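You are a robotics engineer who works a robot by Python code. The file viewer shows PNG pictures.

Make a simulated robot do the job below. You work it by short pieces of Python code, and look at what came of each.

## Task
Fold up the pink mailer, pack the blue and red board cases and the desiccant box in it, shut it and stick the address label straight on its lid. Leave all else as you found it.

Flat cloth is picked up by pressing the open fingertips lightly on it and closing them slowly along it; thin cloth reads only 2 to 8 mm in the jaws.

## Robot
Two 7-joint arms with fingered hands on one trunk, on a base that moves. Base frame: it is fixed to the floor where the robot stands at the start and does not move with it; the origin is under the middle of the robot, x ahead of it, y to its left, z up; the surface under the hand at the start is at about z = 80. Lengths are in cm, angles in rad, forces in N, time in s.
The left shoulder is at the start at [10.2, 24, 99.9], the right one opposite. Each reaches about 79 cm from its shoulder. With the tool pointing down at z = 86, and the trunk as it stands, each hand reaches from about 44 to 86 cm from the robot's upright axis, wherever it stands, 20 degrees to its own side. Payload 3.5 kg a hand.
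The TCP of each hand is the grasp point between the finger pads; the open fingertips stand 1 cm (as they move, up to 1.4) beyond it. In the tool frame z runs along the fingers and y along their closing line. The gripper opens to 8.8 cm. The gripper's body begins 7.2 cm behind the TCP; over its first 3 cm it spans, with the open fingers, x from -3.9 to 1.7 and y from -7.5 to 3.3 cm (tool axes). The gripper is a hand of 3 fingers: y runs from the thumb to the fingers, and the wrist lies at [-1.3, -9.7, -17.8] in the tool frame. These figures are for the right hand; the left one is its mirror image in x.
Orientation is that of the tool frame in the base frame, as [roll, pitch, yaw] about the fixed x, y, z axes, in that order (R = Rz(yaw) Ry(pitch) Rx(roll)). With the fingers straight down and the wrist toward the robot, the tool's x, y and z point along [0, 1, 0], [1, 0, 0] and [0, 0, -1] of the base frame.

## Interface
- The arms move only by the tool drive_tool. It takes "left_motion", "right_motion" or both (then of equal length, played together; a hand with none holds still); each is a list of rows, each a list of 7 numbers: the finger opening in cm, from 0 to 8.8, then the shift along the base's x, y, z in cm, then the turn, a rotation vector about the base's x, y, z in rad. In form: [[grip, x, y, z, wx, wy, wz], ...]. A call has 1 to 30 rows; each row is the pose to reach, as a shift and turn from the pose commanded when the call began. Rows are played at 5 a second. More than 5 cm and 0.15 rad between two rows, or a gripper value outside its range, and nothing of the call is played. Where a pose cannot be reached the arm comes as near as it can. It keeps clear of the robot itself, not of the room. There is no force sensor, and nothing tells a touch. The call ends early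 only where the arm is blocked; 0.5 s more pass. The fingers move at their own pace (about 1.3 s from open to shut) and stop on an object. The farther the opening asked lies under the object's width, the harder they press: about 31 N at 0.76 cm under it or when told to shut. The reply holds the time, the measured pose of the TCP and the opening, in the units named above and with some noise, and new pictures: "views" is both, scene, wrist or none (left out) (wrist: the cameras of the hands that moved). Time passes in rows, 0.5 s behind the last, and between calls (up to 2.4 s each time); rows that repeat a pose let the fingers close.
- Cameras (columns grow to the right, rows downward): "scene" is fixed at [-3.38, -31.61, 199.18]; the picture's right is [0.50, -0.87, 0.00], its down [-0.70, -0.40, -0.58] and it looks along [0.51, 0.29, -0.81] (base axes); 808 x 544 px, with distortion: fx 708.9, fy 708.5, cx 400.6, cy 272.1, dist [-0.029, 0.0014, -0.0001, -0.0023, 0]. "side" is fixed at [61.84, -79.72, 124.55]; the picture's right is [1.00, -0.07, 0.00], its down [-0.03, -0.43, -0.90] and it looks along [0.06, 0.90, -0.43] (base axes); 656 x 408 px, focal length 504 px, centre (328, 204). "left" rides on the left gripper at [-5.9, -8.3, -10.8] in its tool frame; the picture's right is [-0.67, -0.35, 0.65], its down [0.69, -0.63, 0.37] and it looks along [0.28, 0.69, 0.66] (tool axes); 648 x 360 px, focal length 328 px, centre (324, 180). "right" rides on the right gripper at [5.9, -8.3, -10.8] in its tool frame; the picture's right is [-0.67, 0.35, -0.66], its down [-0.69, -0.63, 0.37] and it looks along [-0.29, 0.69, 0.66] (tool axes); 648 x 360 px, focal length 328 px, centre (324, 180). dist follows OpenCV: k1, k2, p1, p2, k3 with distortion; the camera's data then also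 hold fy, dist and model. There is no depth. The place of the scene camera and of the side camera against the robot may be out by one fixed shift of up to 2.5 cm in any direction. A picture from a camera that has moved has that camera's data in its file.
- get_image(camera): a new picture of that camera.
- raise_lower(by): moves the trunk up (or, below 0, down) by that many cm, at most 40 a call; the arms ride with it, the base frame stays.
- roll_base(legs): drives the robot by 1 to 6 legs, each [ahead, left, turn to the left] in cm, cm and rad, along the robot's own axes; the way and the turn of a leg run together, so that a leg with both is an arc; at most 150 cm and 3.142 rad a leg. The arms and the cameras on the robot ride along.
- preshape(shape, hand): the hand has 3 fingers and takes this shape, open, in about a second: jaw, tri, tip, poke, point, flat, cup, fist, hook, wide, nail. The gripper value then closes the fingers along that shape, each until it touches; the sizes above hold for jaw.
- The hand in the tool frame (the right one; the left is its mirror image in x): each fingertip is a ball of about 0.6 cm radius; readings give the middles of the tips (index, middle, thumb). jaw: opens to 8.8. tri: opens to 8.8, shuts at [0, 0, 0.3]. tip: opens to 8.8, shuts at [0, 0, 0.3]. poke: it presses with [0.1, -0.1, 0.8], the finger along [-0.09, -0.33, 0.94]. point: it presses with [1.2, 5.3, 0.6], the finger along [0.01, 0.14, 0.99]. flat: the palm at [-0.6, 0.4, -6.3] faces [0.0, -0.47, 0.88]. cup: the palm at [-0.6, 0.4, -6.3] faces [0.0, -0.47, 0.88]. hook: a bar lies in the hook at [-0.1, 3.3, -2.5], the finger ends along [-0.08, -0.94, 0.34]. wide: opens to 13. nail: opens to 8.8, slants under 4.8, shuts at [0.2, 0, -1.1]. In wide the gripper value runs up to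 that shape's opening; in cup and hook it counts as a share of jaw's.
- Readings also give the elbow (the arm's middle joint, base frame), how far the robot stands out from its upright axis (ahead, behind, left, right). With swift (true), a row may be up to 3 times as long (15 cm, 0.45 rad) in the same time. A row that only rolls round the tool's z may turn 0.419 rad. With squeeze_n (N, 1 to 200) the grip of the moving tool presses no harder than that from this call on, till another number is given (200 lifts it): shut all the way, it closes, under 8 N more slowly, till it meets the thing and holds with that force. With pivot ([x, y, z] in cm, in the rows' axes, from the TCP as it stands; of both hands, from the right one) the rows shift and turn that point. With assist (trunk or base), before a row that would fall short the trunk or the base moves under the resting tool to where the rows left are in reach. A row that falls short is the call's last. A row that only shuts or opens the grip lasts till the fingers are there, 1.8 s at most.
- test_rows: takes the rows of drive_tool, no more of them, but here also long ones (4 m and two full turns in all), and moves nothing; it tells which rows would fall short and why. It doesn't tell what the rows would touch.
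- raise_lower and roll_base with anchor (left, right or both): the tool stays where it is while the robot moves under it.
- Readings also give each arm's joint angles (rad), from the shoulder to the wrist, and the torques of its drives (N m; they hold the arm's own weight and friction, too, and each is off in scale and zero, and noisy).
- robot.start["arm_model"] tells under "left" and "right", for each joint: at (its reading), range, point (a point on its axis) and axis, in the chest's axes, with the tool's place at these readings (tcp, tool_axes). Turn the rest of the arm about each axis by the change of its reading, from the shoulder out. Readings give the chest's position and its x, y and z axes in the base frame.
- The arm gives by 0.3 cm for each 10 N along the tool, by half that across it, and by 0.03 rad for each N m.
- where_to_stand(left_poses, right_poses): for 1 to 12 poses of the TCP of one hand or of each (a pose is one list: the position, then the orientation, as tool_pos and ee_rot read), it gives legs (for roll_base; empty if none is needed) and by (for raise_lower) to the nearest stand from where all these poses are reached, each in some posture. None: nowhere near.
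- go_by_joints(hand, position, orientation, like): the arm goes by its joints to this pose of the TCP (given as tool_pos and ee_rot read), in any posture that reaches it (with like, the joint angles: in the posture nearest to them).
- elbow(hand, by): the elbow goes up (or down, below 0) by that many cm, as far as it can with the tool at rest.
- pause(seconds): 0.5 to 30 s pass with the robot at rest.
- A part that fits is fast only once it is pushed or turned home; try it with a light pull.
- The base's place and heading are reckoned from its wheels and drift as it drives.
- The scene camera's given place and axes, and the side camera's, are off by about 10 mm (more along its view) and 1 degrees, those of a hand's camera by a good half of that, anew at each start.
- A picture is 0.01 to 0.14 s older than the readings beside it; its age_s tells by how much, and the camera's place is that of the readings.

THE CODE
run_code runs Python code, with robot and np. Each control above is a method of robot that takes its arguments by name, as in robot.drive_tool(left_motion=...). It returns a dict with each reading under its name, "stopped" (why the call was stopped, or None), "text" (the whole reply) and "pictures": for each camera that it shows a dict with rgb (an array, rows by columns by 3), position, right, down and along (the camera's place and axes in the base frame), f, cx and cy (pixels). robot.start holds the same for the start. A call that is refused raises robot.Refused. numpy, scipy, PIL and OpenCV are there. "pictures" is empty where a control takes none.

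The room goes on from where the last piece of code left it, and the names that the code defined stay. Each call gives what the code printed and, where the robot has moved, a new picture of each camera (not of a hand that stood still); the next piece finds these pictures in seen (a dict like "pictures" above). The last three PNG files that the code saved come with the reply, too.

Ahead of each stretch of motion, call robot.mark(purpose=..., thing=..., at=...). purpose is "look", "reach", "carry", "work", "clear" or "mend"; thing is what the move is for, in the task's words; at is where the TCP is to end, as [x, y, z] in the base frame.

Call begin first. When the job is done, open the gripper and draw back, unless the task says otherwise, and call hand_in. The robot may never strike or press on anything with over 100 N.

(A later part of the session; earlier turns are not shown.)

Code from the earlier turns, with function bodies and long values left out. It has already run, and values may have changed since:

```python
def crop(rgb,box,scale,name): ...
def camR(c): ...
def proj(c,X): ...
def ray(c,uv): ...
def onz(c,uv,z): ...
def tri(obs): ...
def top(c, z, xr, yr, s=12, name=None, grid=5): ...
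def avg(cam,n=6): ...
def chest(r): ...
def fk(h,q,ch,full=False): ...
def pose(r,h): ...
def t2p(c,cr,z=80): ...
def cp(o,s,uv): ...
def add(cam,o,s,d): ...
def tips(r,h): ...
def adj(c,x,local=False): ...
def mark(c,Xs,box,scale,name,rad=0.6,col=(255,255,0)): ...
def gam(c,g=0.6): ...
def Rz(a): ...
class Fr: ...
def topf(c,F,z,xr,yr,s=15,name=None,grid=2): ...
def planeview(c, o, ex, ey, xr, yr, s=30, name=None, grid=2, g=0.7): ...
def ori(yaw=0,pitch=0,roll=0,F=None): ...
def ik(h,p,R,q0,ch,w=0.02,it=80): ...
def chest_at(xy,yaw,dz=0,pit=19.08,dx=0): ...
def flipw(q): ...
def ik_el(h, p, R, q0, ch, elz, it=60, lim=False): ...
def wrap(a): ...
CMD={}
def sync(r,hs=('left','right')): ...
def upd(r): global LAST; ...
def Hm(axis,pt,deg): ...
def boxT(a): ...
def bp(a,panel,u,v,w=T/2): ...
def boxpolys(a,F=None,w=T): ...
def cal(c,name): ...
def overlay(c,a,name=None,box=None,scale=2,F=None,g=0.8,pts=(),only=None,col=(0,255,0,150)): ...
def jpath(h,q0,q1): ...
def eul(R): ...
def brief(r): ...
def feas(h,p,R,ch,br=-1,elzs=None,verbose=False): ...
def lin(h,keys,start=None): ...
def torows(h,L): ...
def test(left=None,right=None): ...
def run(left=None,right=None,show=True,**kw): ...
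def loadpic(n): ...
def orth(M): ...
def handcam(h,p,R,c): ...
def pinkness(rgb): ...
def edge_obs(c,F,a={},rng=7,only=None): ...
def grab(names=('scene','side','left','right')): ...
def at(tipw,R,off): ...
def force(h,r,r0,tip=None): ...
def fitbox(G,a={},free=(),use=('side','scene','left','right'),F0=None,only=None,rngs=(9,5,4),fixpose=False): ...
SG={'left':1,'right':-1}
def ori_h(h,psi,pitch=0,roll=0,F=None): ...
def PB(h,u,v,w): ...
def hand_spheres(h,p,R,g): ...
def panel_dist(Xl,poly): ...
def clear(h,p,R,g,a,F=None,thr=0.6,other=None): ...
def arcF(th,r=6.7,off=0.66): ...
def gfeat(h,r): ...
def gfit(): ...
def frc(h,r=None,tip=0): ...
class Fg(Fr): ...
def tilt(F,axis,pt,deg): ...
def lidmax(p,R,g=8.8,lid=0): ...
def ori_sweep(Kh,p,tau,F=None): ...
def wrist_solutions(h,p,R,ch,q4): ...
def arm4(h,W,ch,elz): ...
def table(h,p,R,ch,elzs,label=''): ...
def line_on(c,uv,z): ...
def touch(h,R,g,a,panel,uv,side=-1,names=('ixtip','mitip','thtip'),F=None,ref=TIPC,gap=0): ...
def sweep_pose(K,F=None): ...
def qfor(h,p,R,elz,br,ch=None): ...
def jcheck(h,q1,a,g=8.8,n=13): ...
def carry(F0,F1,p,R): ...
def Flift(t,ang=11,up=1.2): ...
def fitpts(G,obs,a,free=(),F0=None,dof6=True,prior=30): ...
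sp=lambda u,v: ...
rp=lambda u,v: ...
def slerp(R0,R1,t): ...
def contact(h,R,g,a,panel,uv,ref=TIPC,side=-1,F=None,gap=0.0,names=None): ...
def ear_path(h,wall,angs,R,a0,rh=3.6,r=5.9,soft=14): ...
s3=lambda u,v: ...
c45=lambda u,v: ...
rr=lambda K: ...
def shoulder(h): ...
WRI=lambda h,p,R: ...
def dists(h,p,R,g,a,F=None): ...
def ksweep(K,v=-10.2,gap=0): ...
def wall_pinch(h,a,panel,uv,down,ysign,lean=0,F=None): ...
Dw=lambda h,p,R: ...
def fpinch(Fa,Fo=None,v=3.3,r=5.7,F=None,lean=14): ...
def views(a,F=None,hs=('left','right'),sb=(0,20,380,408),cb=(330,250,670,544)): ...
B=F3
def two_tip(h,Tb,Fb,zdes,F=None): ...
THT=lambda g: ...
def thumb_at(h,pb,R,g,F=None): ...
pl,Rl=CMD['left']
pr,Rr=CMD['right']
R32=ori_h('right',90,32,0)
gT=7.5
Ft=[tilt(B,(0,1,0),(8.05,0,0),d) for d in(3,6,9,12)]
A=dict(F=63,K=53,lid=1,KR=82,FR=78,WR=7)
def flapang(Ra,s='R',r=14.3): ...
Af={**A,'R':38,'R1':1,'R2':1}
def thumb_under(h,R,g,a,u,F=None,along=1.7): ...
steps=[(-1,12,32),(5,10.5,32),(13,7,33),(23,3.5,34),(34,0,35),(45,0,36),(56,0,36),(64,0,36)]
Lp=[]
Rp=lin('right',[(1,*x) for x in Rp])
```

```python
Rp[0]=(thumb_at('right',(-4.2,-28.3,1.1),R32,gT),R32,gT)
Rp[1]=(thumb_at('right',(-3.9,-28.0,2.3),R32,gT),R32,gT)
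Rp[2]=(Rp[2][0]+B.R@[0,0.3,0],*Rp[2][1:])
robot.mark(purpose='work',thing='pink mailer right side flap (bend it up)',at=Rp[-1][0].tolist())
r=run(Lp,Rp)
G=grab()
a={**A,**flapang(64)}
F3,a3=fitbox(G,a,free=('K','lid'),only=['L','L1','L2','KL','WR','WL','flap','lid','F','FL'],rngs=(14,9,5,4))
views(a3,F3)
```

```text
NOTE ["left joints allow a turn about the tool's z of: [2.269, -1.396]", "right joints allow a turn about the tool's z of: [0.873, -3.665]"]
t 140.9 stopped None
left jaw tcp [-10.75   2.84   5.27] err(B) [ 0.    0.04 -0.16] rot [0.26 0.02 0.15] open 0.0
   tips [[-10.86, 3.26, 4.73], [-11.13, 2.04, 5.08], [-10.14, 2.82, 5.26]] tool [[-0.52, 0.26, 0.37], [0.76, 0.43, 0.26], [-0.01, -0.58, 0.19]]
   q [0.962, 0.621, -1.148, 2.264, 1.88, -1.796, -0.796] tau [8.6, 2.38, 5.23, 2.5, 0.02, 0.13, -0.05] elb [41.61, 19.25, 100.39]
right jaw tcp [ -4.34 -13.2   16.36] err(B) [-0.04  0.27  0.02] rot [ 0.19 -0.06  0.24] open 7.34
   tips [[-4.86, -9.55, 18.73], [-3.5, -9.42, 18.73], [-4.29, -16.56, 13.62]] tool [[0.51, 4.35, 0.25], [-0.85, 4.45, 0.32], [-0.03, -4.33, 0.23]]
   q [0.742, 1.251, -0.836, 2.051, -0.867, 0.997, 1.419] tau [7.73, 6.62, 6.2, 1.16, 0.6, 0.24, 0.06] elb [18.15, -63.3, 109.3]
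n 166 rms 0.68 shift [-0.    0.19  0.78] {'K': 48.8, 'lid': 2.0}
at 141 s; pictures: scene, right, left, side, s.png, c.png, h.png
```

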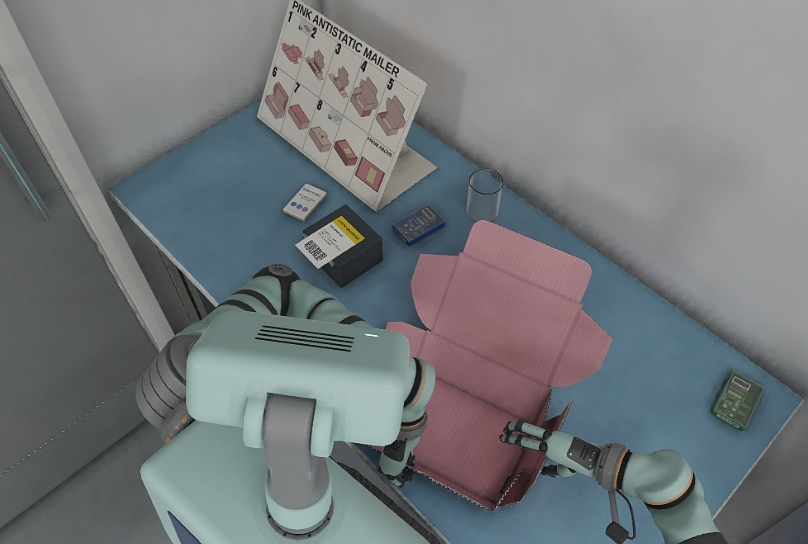

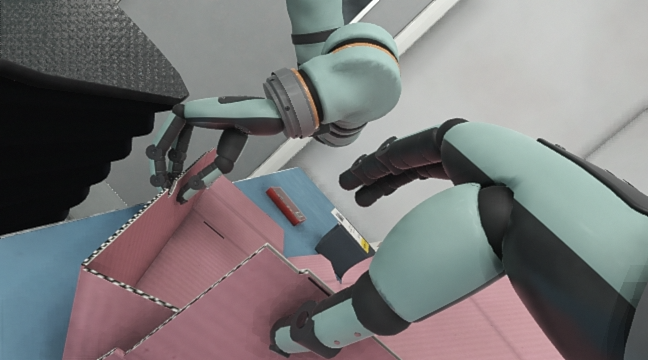

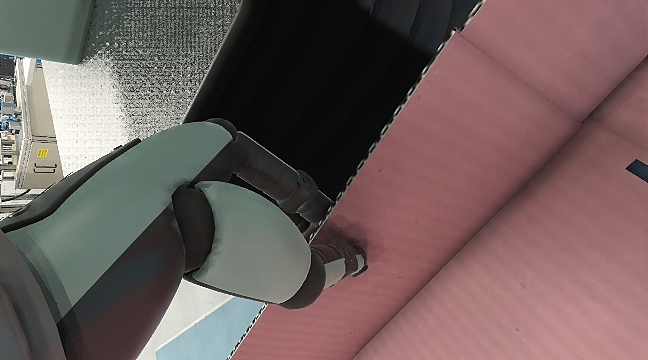

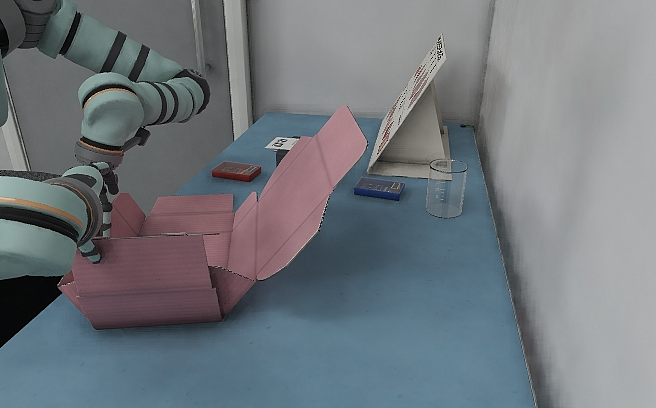

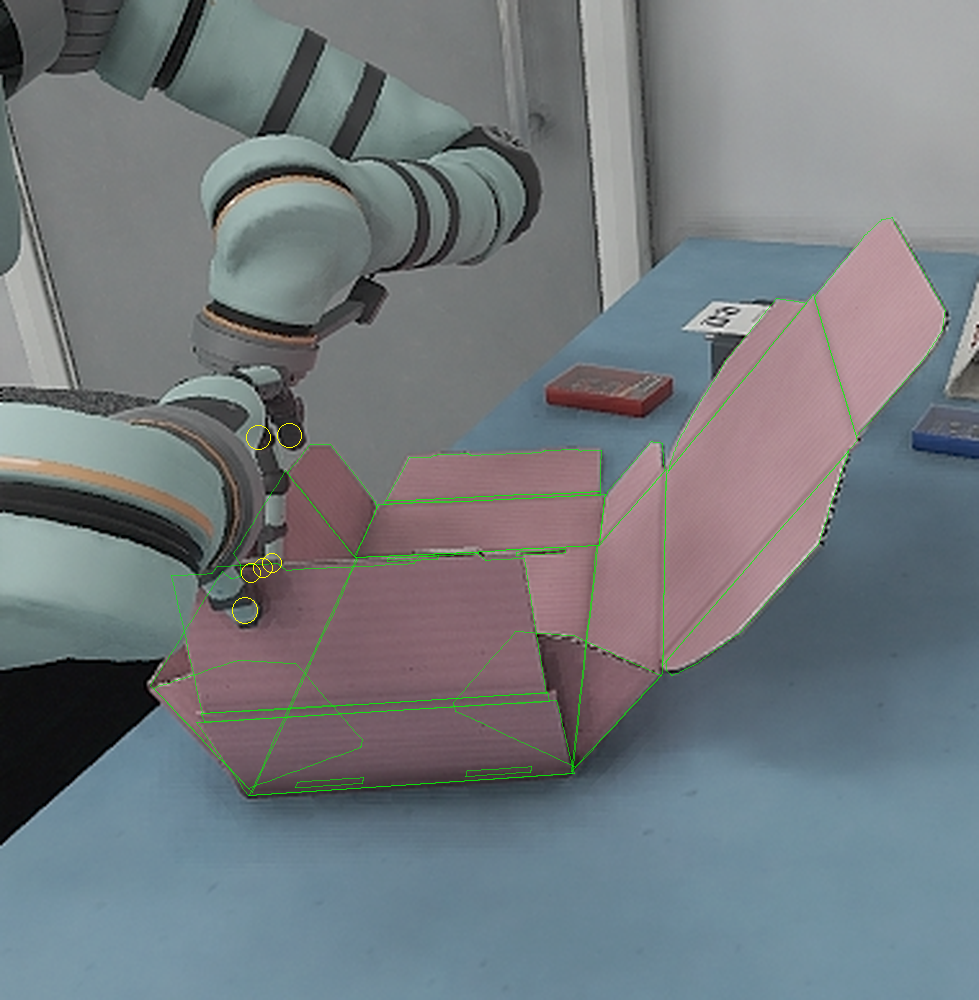

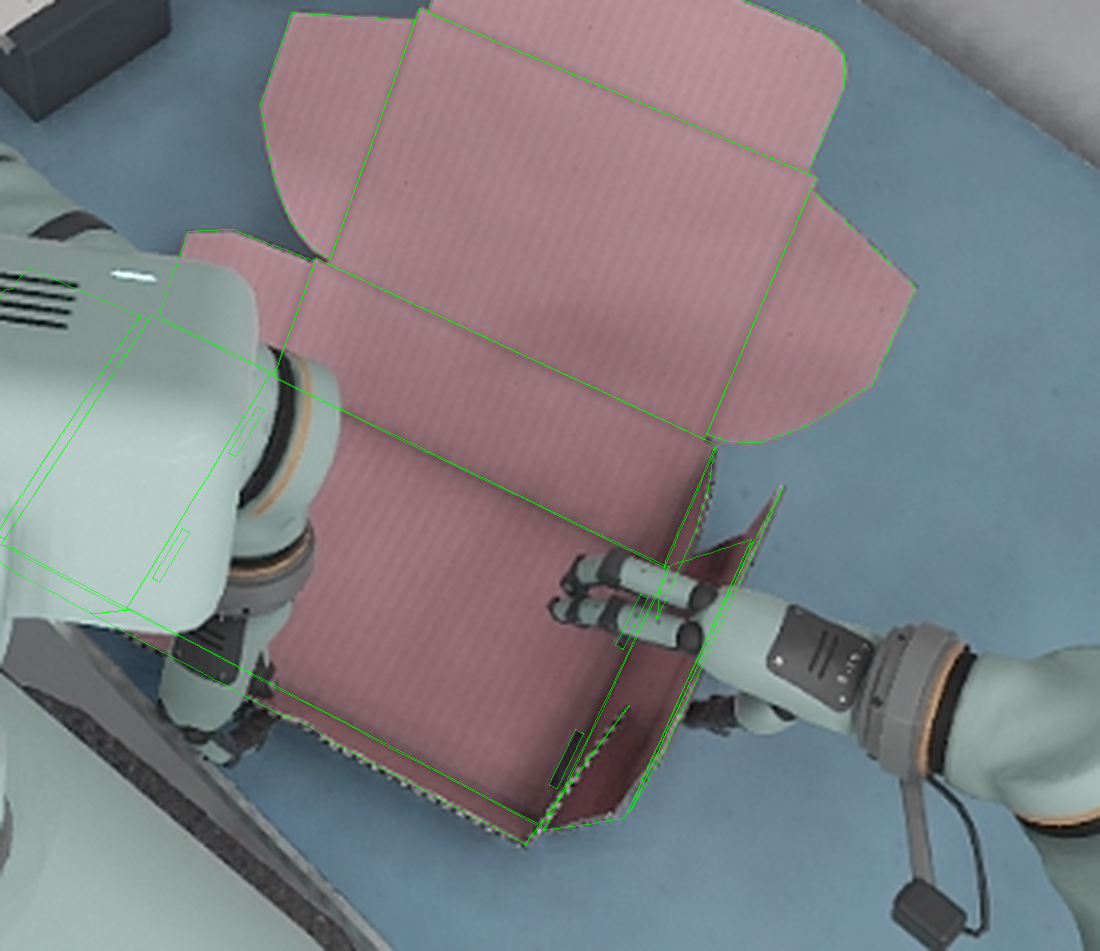

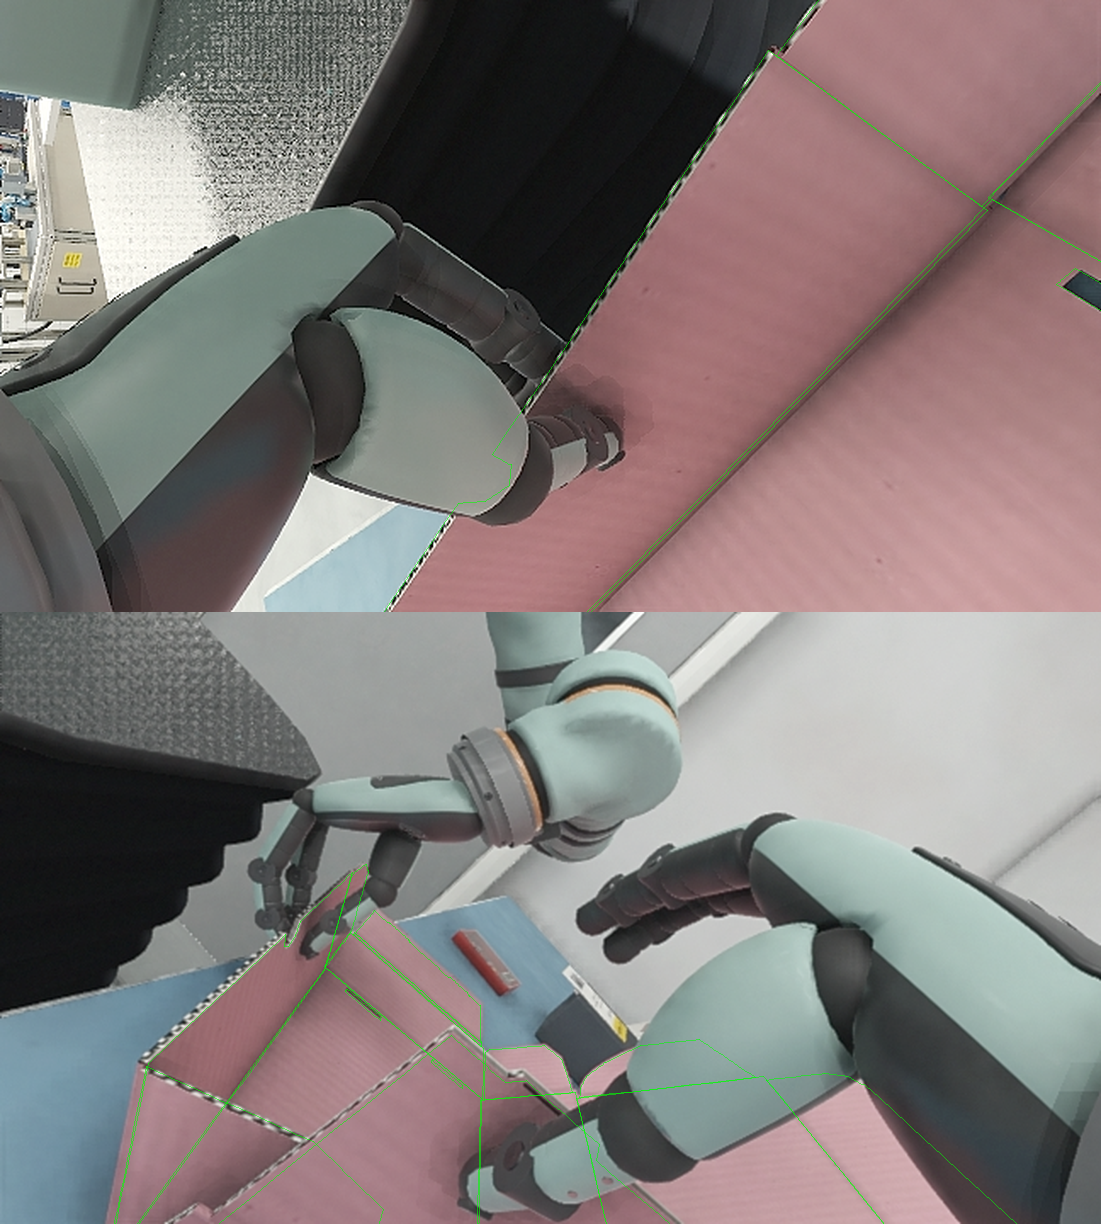

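```python
B=F3
A=dict(F=63,K=49,lid=2,KR=82,FR=78,WR=7,R=38,R1=1,R2=1)
def obox(c3,z0,z1):
    c3=np.array(c3,float); return (c3[0],c3[1]-c3[0],c3[2]-c3[0],z0,z1)
OB={'label':obox([(56.5,22.2),(67.3,18.5),(58.9,29.5)],87.0,87.6),'disp':obox([(59.1,19.2),(69.3,15.6),(62.7,29.3)],80,87.4),
    'red':obox([(44.3,24.7),(53,20.95),(46.6,30.15)],80,81.7),'blue':obox([(74.9,13.45),(83.65,9.45),(77.2,18.5)],80,81.6),'desi':obox([(69,35.5),(78.5,35.5),(69,41.7)],80,81)}
def arm_spheres(h,p,R,g,el=None):
    N,X,rad=hand_spheres(h,p,R,g); w=WRI(h,p,R); ax=R@np.array([0,-0.6,-0.8])
    return N+['wr1','wr2'],np.r_[X,[w+ax*1.0,w+ax*3.5]],np.r_[rad,5.0,4.6]
def obs_d(h,p,R,g,skip=()):
    N,X,rad=arm_spheres(h,p,R,g); out={}
    for k,(o,e1,e2,z0,z1) in OB.items():
        if k in skip: continue
        d=X[:,:2]-o; l1,l2=np.linalg.norm(e1),np.linalg.norm(e2); a1=d@e1/l1; a2=d@e2/l2
        D=np.sqrt(np.maximum(np.maximum(-a1,a1-l1),0)**2+np.maximum(np.maximum(-a2,a2-l2),0)**2+np.maximum(np.maximum(z0-X[:,2],X[:,2]-z1),0)**2)-rad
        if D.min()<3: out[k]='%s %.1f'%(N[D.argmin()],D.min())
    return out
def Rr_(pit,ro=0): return ori_h('right',90,pit,ro)
keys=[(1,thumb_at('right',pb,Rr_(pit),g),Rr_(pit),g) for pb,pit,g in [((-4.3,-19,12.8),36,7.5),((-4,-21.2,11.7),34,7.5),((-3.2,-22.6,14),29,7.5),((-1.8,-19.6,14.2),22,7.5),((-0.3,-15.8,12.4),15,7.8),((0.5,-12.6,9.6),8,8.2),((0.6,-10.4,6.4),2,8.6),((0.6,-9.6,3.2),0,8.8),((0.6,-9.5,1.2),0,8.8),((0.6,-9.5,0.5),0,8.8),((0.6,-9.5,-0.1),0,8.8)]]
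RpH=lin('right',keys)
pl,Rl=CMD['left']
def Rl_(psi,pit,ro=0): return ori_h('left',psi,pit,ro)
RK=Rl_(78,28)
def ear_path2(h,wall,angs,Rs,a0,rh,r,soft):
    s=SG[h]; ear=wall+('L' if s>0 else 'R'); out=[]
    for an,R,rh_,r_ in zip(angs,Rs,rh,r):
        a={**a0,ear:an,wall:a0[wall]+soft*min(max(an,0)/20,1)*max(np.cos(np.radians(an)),0)}
        p,nm=contact(h,R,0,a,ear,((8.05+rh_)*(1 if wall=='K' else -1),s*(12.05+r_))); out.append((p,R,a,nm))
    return out
angs=[0,22,46,70,92,110,124]
EK=ear_path2('left','K',angs,[RK,RK,Rl_(82,30),Rl_(86,32),Rl_(90,34),Rl_(90,36),Rl_(90,36)],A,[3.4,3.2,2.8,2.4,2.2,2,2],[6.3,6.2,6,5.8,5.6,5.8,6.2],6)
for p,R,a,nm in EK: print('KL',a['KL'],round(a['K']),B.l(p).round(1),nm,Dw('left',p,R),clear('left',p,R,0,a,thr=0.5,other=RpH[-1]),obs_d('left',p,R,0))
RF=Rl_(92,36)
EF=ear_path2('left','F',angs,[RF]*7,{**A,'KL':80},[3.4,3.2,2.8,2.4,2.2,2,2],[6.3,6.2,6,5.8,5.6,5.8,6.2],6)
for p,R,a,nm in EF: print('FL',a['FL'],round(a['F']),B.l(p).round(1),nm,Dw('left',p,R),clear('left',p,R,0,a,thr=0.5,other=RpH[-1]),obs_d('left',p,R,0))
for p,R,g in RpH: print(B.l(p).round(1),clear('right',p,R,g,A,thr=0.8,other=(pl,Rl,0)))
```

```text
KL 0 49 [13.6 18.5 -0. ] ix2 46.4 ['table:thtip -1.26', 'KL:ix2 -0.02'] {'label': 'wr1 0.1', 'disp': 'wrist 1.8'}
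KL 22 55 [10.7 19.3  2.4] ix2 42.9 ['KL:ix2 -0.00'] {}
KL 46 53 [ 8.1 18.7  3.8] ix2 41.1 ['KL:ix2 -0.01'] {}
KL 70 51 [ 5.9 16.4  5.1] ix2 39.6 ['KL:ix2 -0.00'] {}
KL 92 49 [ 5.2 13.4  5.7] mi2 39.7 ['KL:mi2 -0.00'] {}
KL 110 49 [ 4.9 11.4  5.7] mitip 39.7 ['KL:mitip -0.01'] {}
KL 124 49 [4.9 9.8 5.7] mitip 39.6 ['KL:mitip -0.01'] {}
FL 0 63 [-12.6  18.5   1.8] mi2 31.6 ['FL:mi2 -0.00'] {}
FL 22 69 [-9.7 19.1  3.1] mi2 32.4 ['FL:mi2 -0.01'] {}
FL 46 67 [-6.9 18.4  3.8] mi2 33.4 ['FL:mi2 -0.00'] {}
FL 70 65 [-4.7 16.1  4.5] mi2 33.9 ['FL:mi2 -0.02'] {}
FL 92 63 [-4.  13.2  4.9] ix2 33.7 ['FL:ix2 -0.01'] {}
FL 110 63 [-3.7 11.4  4.8] ixtip 33.8 ['FL:ixtip -0.00'] {}
FL 124 63 [-3.8  9.7  4.7] ixtip 33.7 ['FL:ixtip -0.02'] {}
[ -4.3 -15.6  15.4] []
[ -4.  -17.7  14.2] []
[ -3.2 -18.9  16.2] []
[ -1.8 -15.7  15.9] []
[ -1.  -13.6  14.8] []
[ -0.3 -11.5  13.7] []
[ 0.1 -9.8 12. ] []
[ 0.5 -8.  10.4] []
[ 0.6 -5.6  6.7] []
[ 0.6 -4.7  3.3] []
[ 0.6 -4.6  1.3] ['table:ixtip 0.52', 'base:ixtip 0.34']
[ 0.6 -4.6  0.6] ['table:ixtip -0.18', 'base:ixtip -0.36']
[ 0.6 -4.6  0. ] ['table:ixtip -0.78', 'base:thtip -0.55']
at 141 s; pictures: none, as the robot has not moved
```

```python
RK=Rl_(76,20)
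wd=B.R@boxT(A)['F'][:3,:3]@np.array([-1,0,0.])
Lp=lin('left',[(5,pl,Rl,0),(2,pl,Rl,2.6),(1,pl+wd*2.0,Rl,2.8),(1,B.w((-11.6,3.2,9.3)),slerp(Rl,Rl_(170,-5),0.35),2.8),(1,B.w((-9.6,4.2,10.6)),slerp(Rl,Rl_(170,-5),0.7),2.4),(5,B.w((-1.5,10.5,10.8)),Rl_(140,4),0.5),(5,B.w((8,17,9.6)),Rl_(104,14),0),(2,B.w((12.8,19.4,8.2)),Rl_(89,17),0),(1,B.w((14.5,19.4,5.6)),Rl_(82,19),0),(1,B.w((14.3,18.9,2.9)),RK,0)])
Rs=[RK,Rl_(78,24),Rl_(82,29),Rl_(86,32),Rl_(90,34),Rl_(90,36),Rl_(90,36)]
EK=ear_path2('left','K',[0,22,46,70,92,110,123],Rs,A,[3.4,3.2,2.8,2.4,2.2,2,2],[6.3,6.2,6,5.8,5.6,5.8,6.2],6)
for i,l in enumerate(Lp):
    r_=RpH[min(i,len(RpH)-1)]; print(i,B.l(l[0]).round(1),Dw('left',*l[:2]),clear('left',*l,A,thr=0.7,other=r_),obs_d('left',*l))
LK=lin('left',[(1,p,R,0) for p,R,a,nm in EK[1:]],start=Lp[-1])
goF=lin('left',[(1,B.w(x),RF,0) for x in[(4.5,13.2,5.7),(2.4,16.8,5.3),(-1.6,19.8,4.8),(-5.8,21.6,4.2),(-10,22.2,3.6),(-13.1,21.2,3.0),(-13.0,18.8,2.6)]],start=LK[-1])
EF=ear_path2('left','F',[0,22,46,70,92,110,123],[RF]*7,{**A,'KL':80},[3.4,3.2,2.8,2.4,2.2,2,2],[6.3,6.2,6,5.8,5.6,5.8,6.2],6)
LF=lin('left',[(1,p,R,0) for p,R,a,nm in EF[1:]],start=goF[-1])
for l in LK: print('K',B.l(l[0]).round(1),obs_d('left',*l))
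for l in goF: print('g',B.l(l[0]).round(1),Dw('left',*l[:2]),clear('left',*l,{**A,'KL':80},thr=0.7),obs_d('left',*l))
r=test(Lp[5:]+LK+goF+LF,RpH)
```

```text
0 [-10.7   2.8   5.4] 31.6 ['F:mitip -0.08'] {}
1 [-10.7   2.8   5.4] 31.6 ['F:mitip -0.08'] {}
2 [-10.7   2.8   5.4] 31.6 ['F:mitip -0.08'] {}
3 [-10.7   2.8   5.4] 31.6 ['F:mitip -0.08'] {}
4 [-10.7   2.8   5.4] 31.6 ['F:mitip -0.08'] {}
5 [-10.7   2.8   5.4] 31.6 ['F:mitip 0.55'] {}
6 [-10.7   2.8   5.4] 31.6 [] {}
7 [-11.6   2.8   7.2] 30.5 [] {}
8 [-11.6   3.2   9.3] 31.4 [] {}
9 [-9.6  4.2 10.6] 33.6 [] {}
10 [-8.   5.5 10.6] 34.1 [] {}
11 [-6.4  6.7 10.7] 34.7 [] {}
12 [-4.7  8.  10.7] 35.4 [] {}
13 [-3.1  9.2 10.8] 36.3 [] {}
14 [-1.5 10.5 10.8] 37.2 [] {}
15 [ 0.4 11.8 10.6] 37.9 [] {}
16 [ 2.3 13.1 10.3] 38.7 [] {}
17 [ 4.2 14.4 10.1] 39.5 [] {}
18 [ 6.1 15.7  9.8] 40.4 [] {}
19 [ 8.  17.   9.6] 41.3 [] {}
20 [10.4 18.2  8.9] 42.4 [] {}
21 [12.8 19.4  8.2] 43.5 [] {}
22 [14.5 19.4  5.6] 44.6 ['WL:mi2 0.53'] {}
23 [14.3 18.9  2.9] 44.1 ['KL:ix1 0.66'] {}
K [10.9 19.4  2.2] {}
K [ 8.1 18.8  3.8] {}
K [ 5.9 16.4  5.1] {}
K [ 5.2 13.4  5.7] {}
K [ 4.9 11.4  5.7] {}
K [4.9 9.9 5.7] {}
g [ 4.5 13.2  5.7] 40.0 ['KL:mi1 -0.38'] {}
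g [ 2.4 16.8  5.3] 39.0 [] {}
g [ 0.4 18.3  5. ] 37.9 [] {}
g [-1.6 19.8  4.8] 36.9 [] {}
g [-3.7 20.7  4.5] 35.9 [] {}
g [-5.8 21.6  4.2] 34.9 [] {}
g [-10.   22.2   3.6] 33.0 [] {}
g [-13.1  21.2   3. ] 31.4 [] {}
g [-13.   18.8   2.6] 30.9 ['FL:mi2 0.23'] {}
every row is in reach
left fingertips at the last pose, as now bent (base frame): [[38.9, -5.2, 84.7], [40.2, -5.3, 84.7], [39.4, -4.4, 84.2]]
right fingertips at the last pose, as now bent (base frame): [[43.5, -14.6, 79.8], [44.9, -14.6, 79.8], [44.3, -23.3, 79.9]]
at 141 s; pictures: scene, side
```

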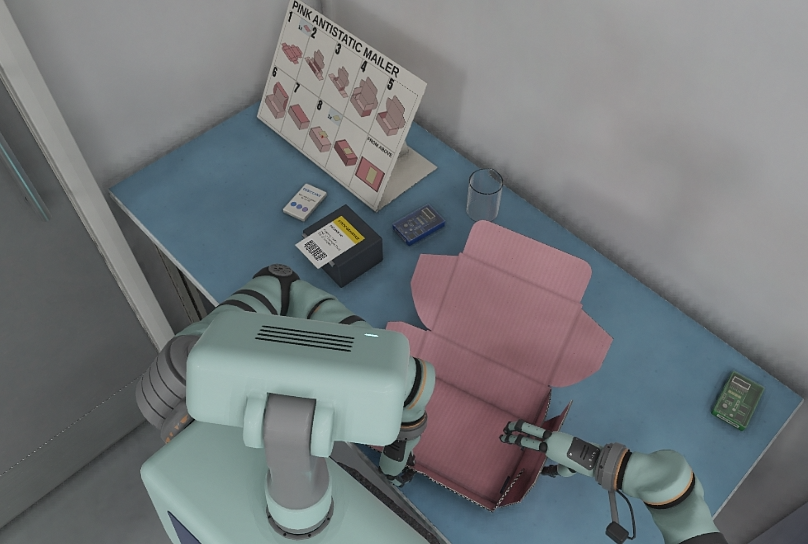

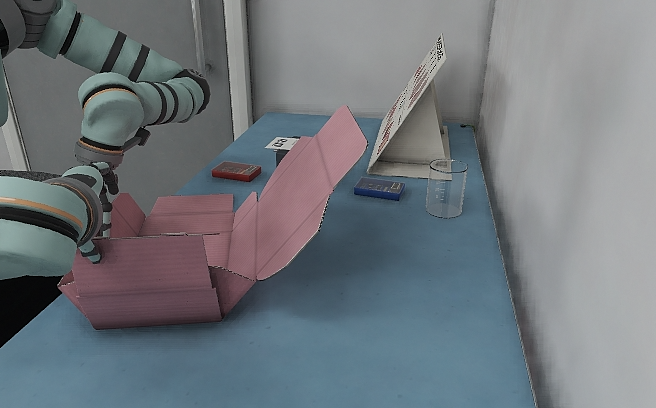

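```python
Lp2=[(pl,Rl,0)]*3+[(pl,Rl,2.6)]*3+Lp[7:]
robot.mark(purpose='reach',thing='pink mailer back left ear (right hand holds the base)',at=Lp2[-1][0].tolist())
r=run(Lp2,RpH)
print(frc('right',tip=None))
G=grab()
F3,a3=fitbox(G,A,free=('K','lid','F','R'),only=['L','L1','L2','KL','WR','WL','flap','lid','F','FL','R','R2'],rngs=(14,9,5,4))
views(a3,F3,cb=(230,180,670,544))
```

```text
NOTE ["left joints allow a turn about the tool's z of: [3.665, -0.349]", "right joints allow a turn about the tool's z of: [0.698, -4.538]"]
t 145.9 stopped None
left jaw tcp [14.11 19.3   3.53] err(B) [-0.19  0.4   0.63] rot [-0.15 -0.69  0.38] open 0.0
   tips [[13.58, 19.21, 3.27], [14.97, 19.37, 3.5], [14.3, 19.17, 3.66]] tool [[-0.53, -0.13, 0.22], [0.85, 0.12, 0.09], [0.16, 0.21, -0.06]]
   q [0.419, 1.093, -0.541, 1.707, 2.157, -0.836, -0.871] tau [2.39, 6.5, 0.63, 0.48, -0.7, -0.58, 0.05] elb [30.15, 35.12, 102.27]
right jaw tcp [ 0.42 -4.3   0.91] err(B) [-0.18  0.27  0.89] rot [ 2.33 -0.68  0.17] open 8.09
   tips [[-0.14, 0.72, 0.96], [1.45, 0.64, 0.71], [0.48, -9.37, 0.58]] tool [[0.55, 5.02, 0.15], [-1.04, 4.93, 0.41], [-0.04, -5.08, 0.13]]
   q [1.166, 0.77, -1.4, 1.803, -1.756, 0.841, 2.222] tau [3.51, 2.32, -2.2, -1.11, -0.98, 0.96, -0.1] elb [31.98, -52.92, 106.83]
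[ 1.56 -2.04 24.81]
n 36 rms 1.28 shift [1.55 1.41 0.62] {'K': 53.8, 'lid': 1.8, 'F': 65.5, 'R': 38.0}
at 146 s; pictures: scene, right, left, side, s.png, c.png, h.png
```

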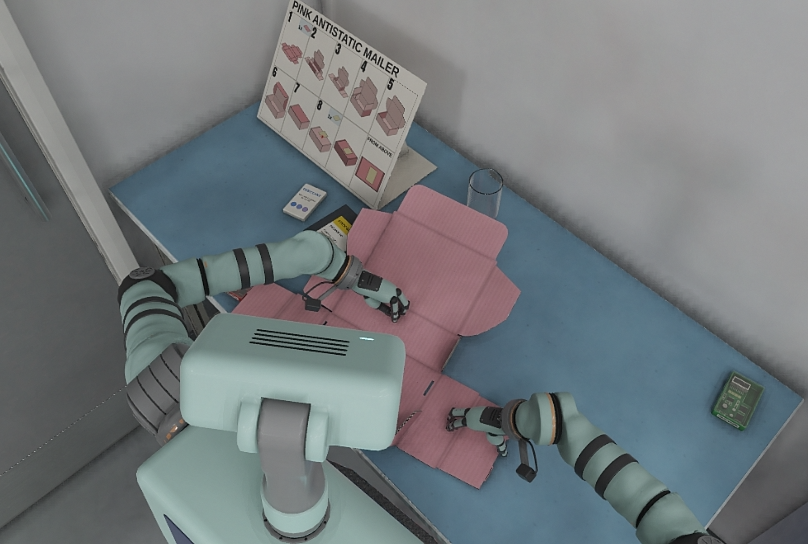

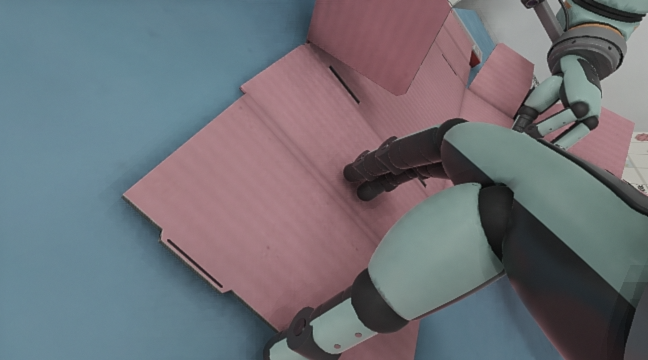

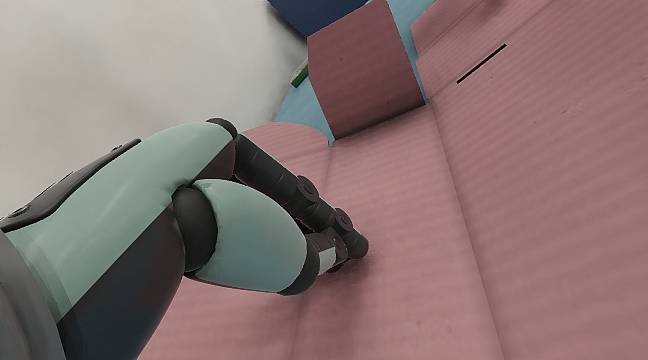

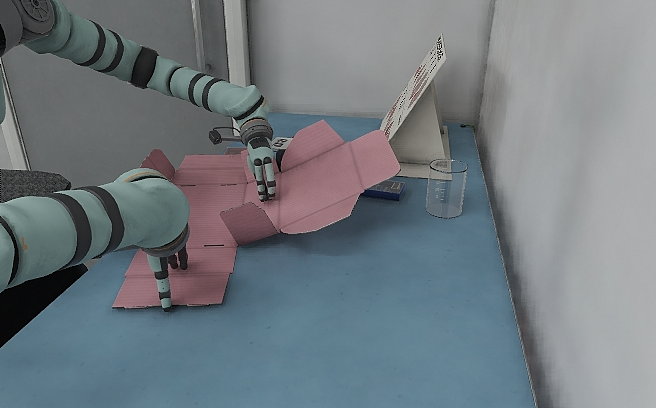

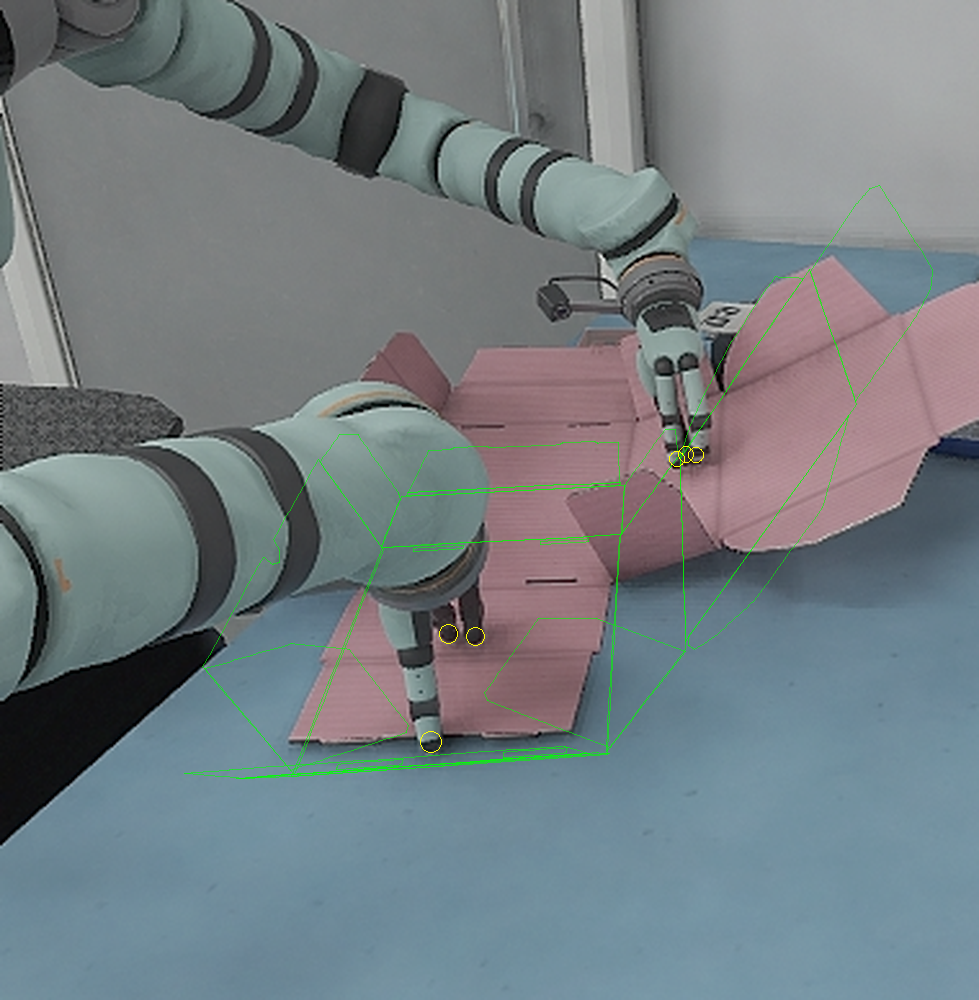

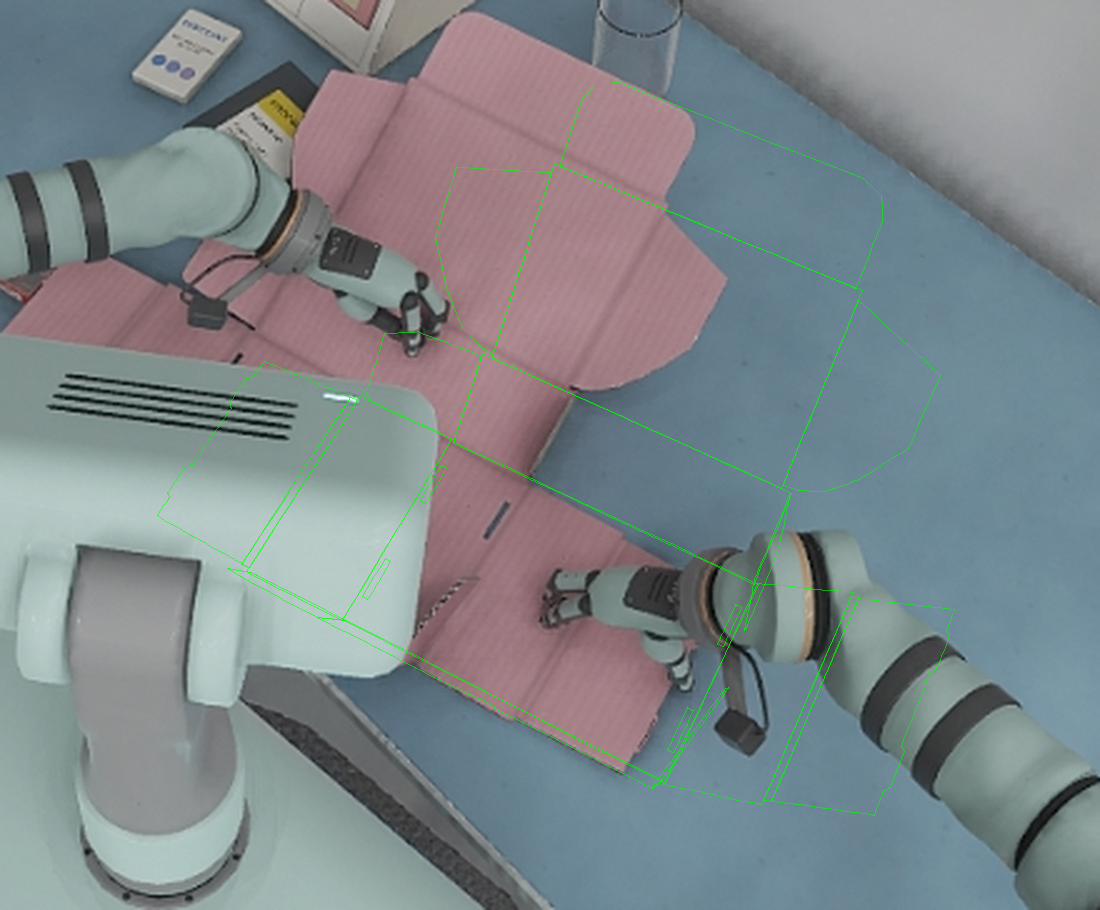

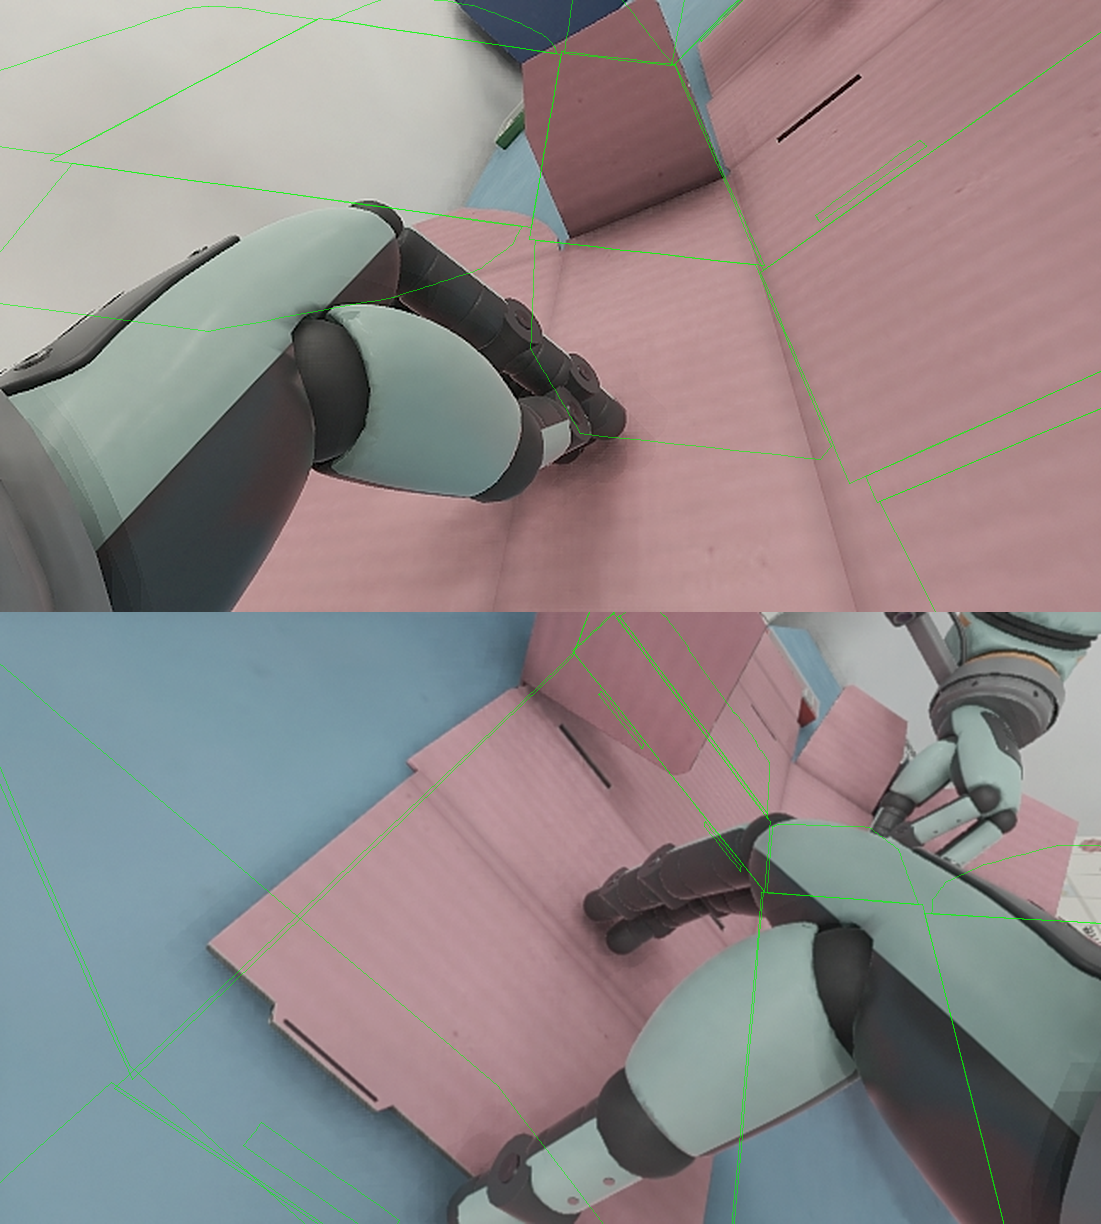

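```python
overlay(G['scene'],None,'c.png',box=(200,160,540,500),scale=3.6)
overlay(G['side'],None,'s.png',box=(100,100,440,320),scale=4)
overlay(G['right'],None,'h.png',box=(400,0,648,180),scale=5)
print(frc('left',tip=0))
```

```text
[-0.91  5.99 13.61]
at 146 s; pictures: c.png, s.png, h.png
```

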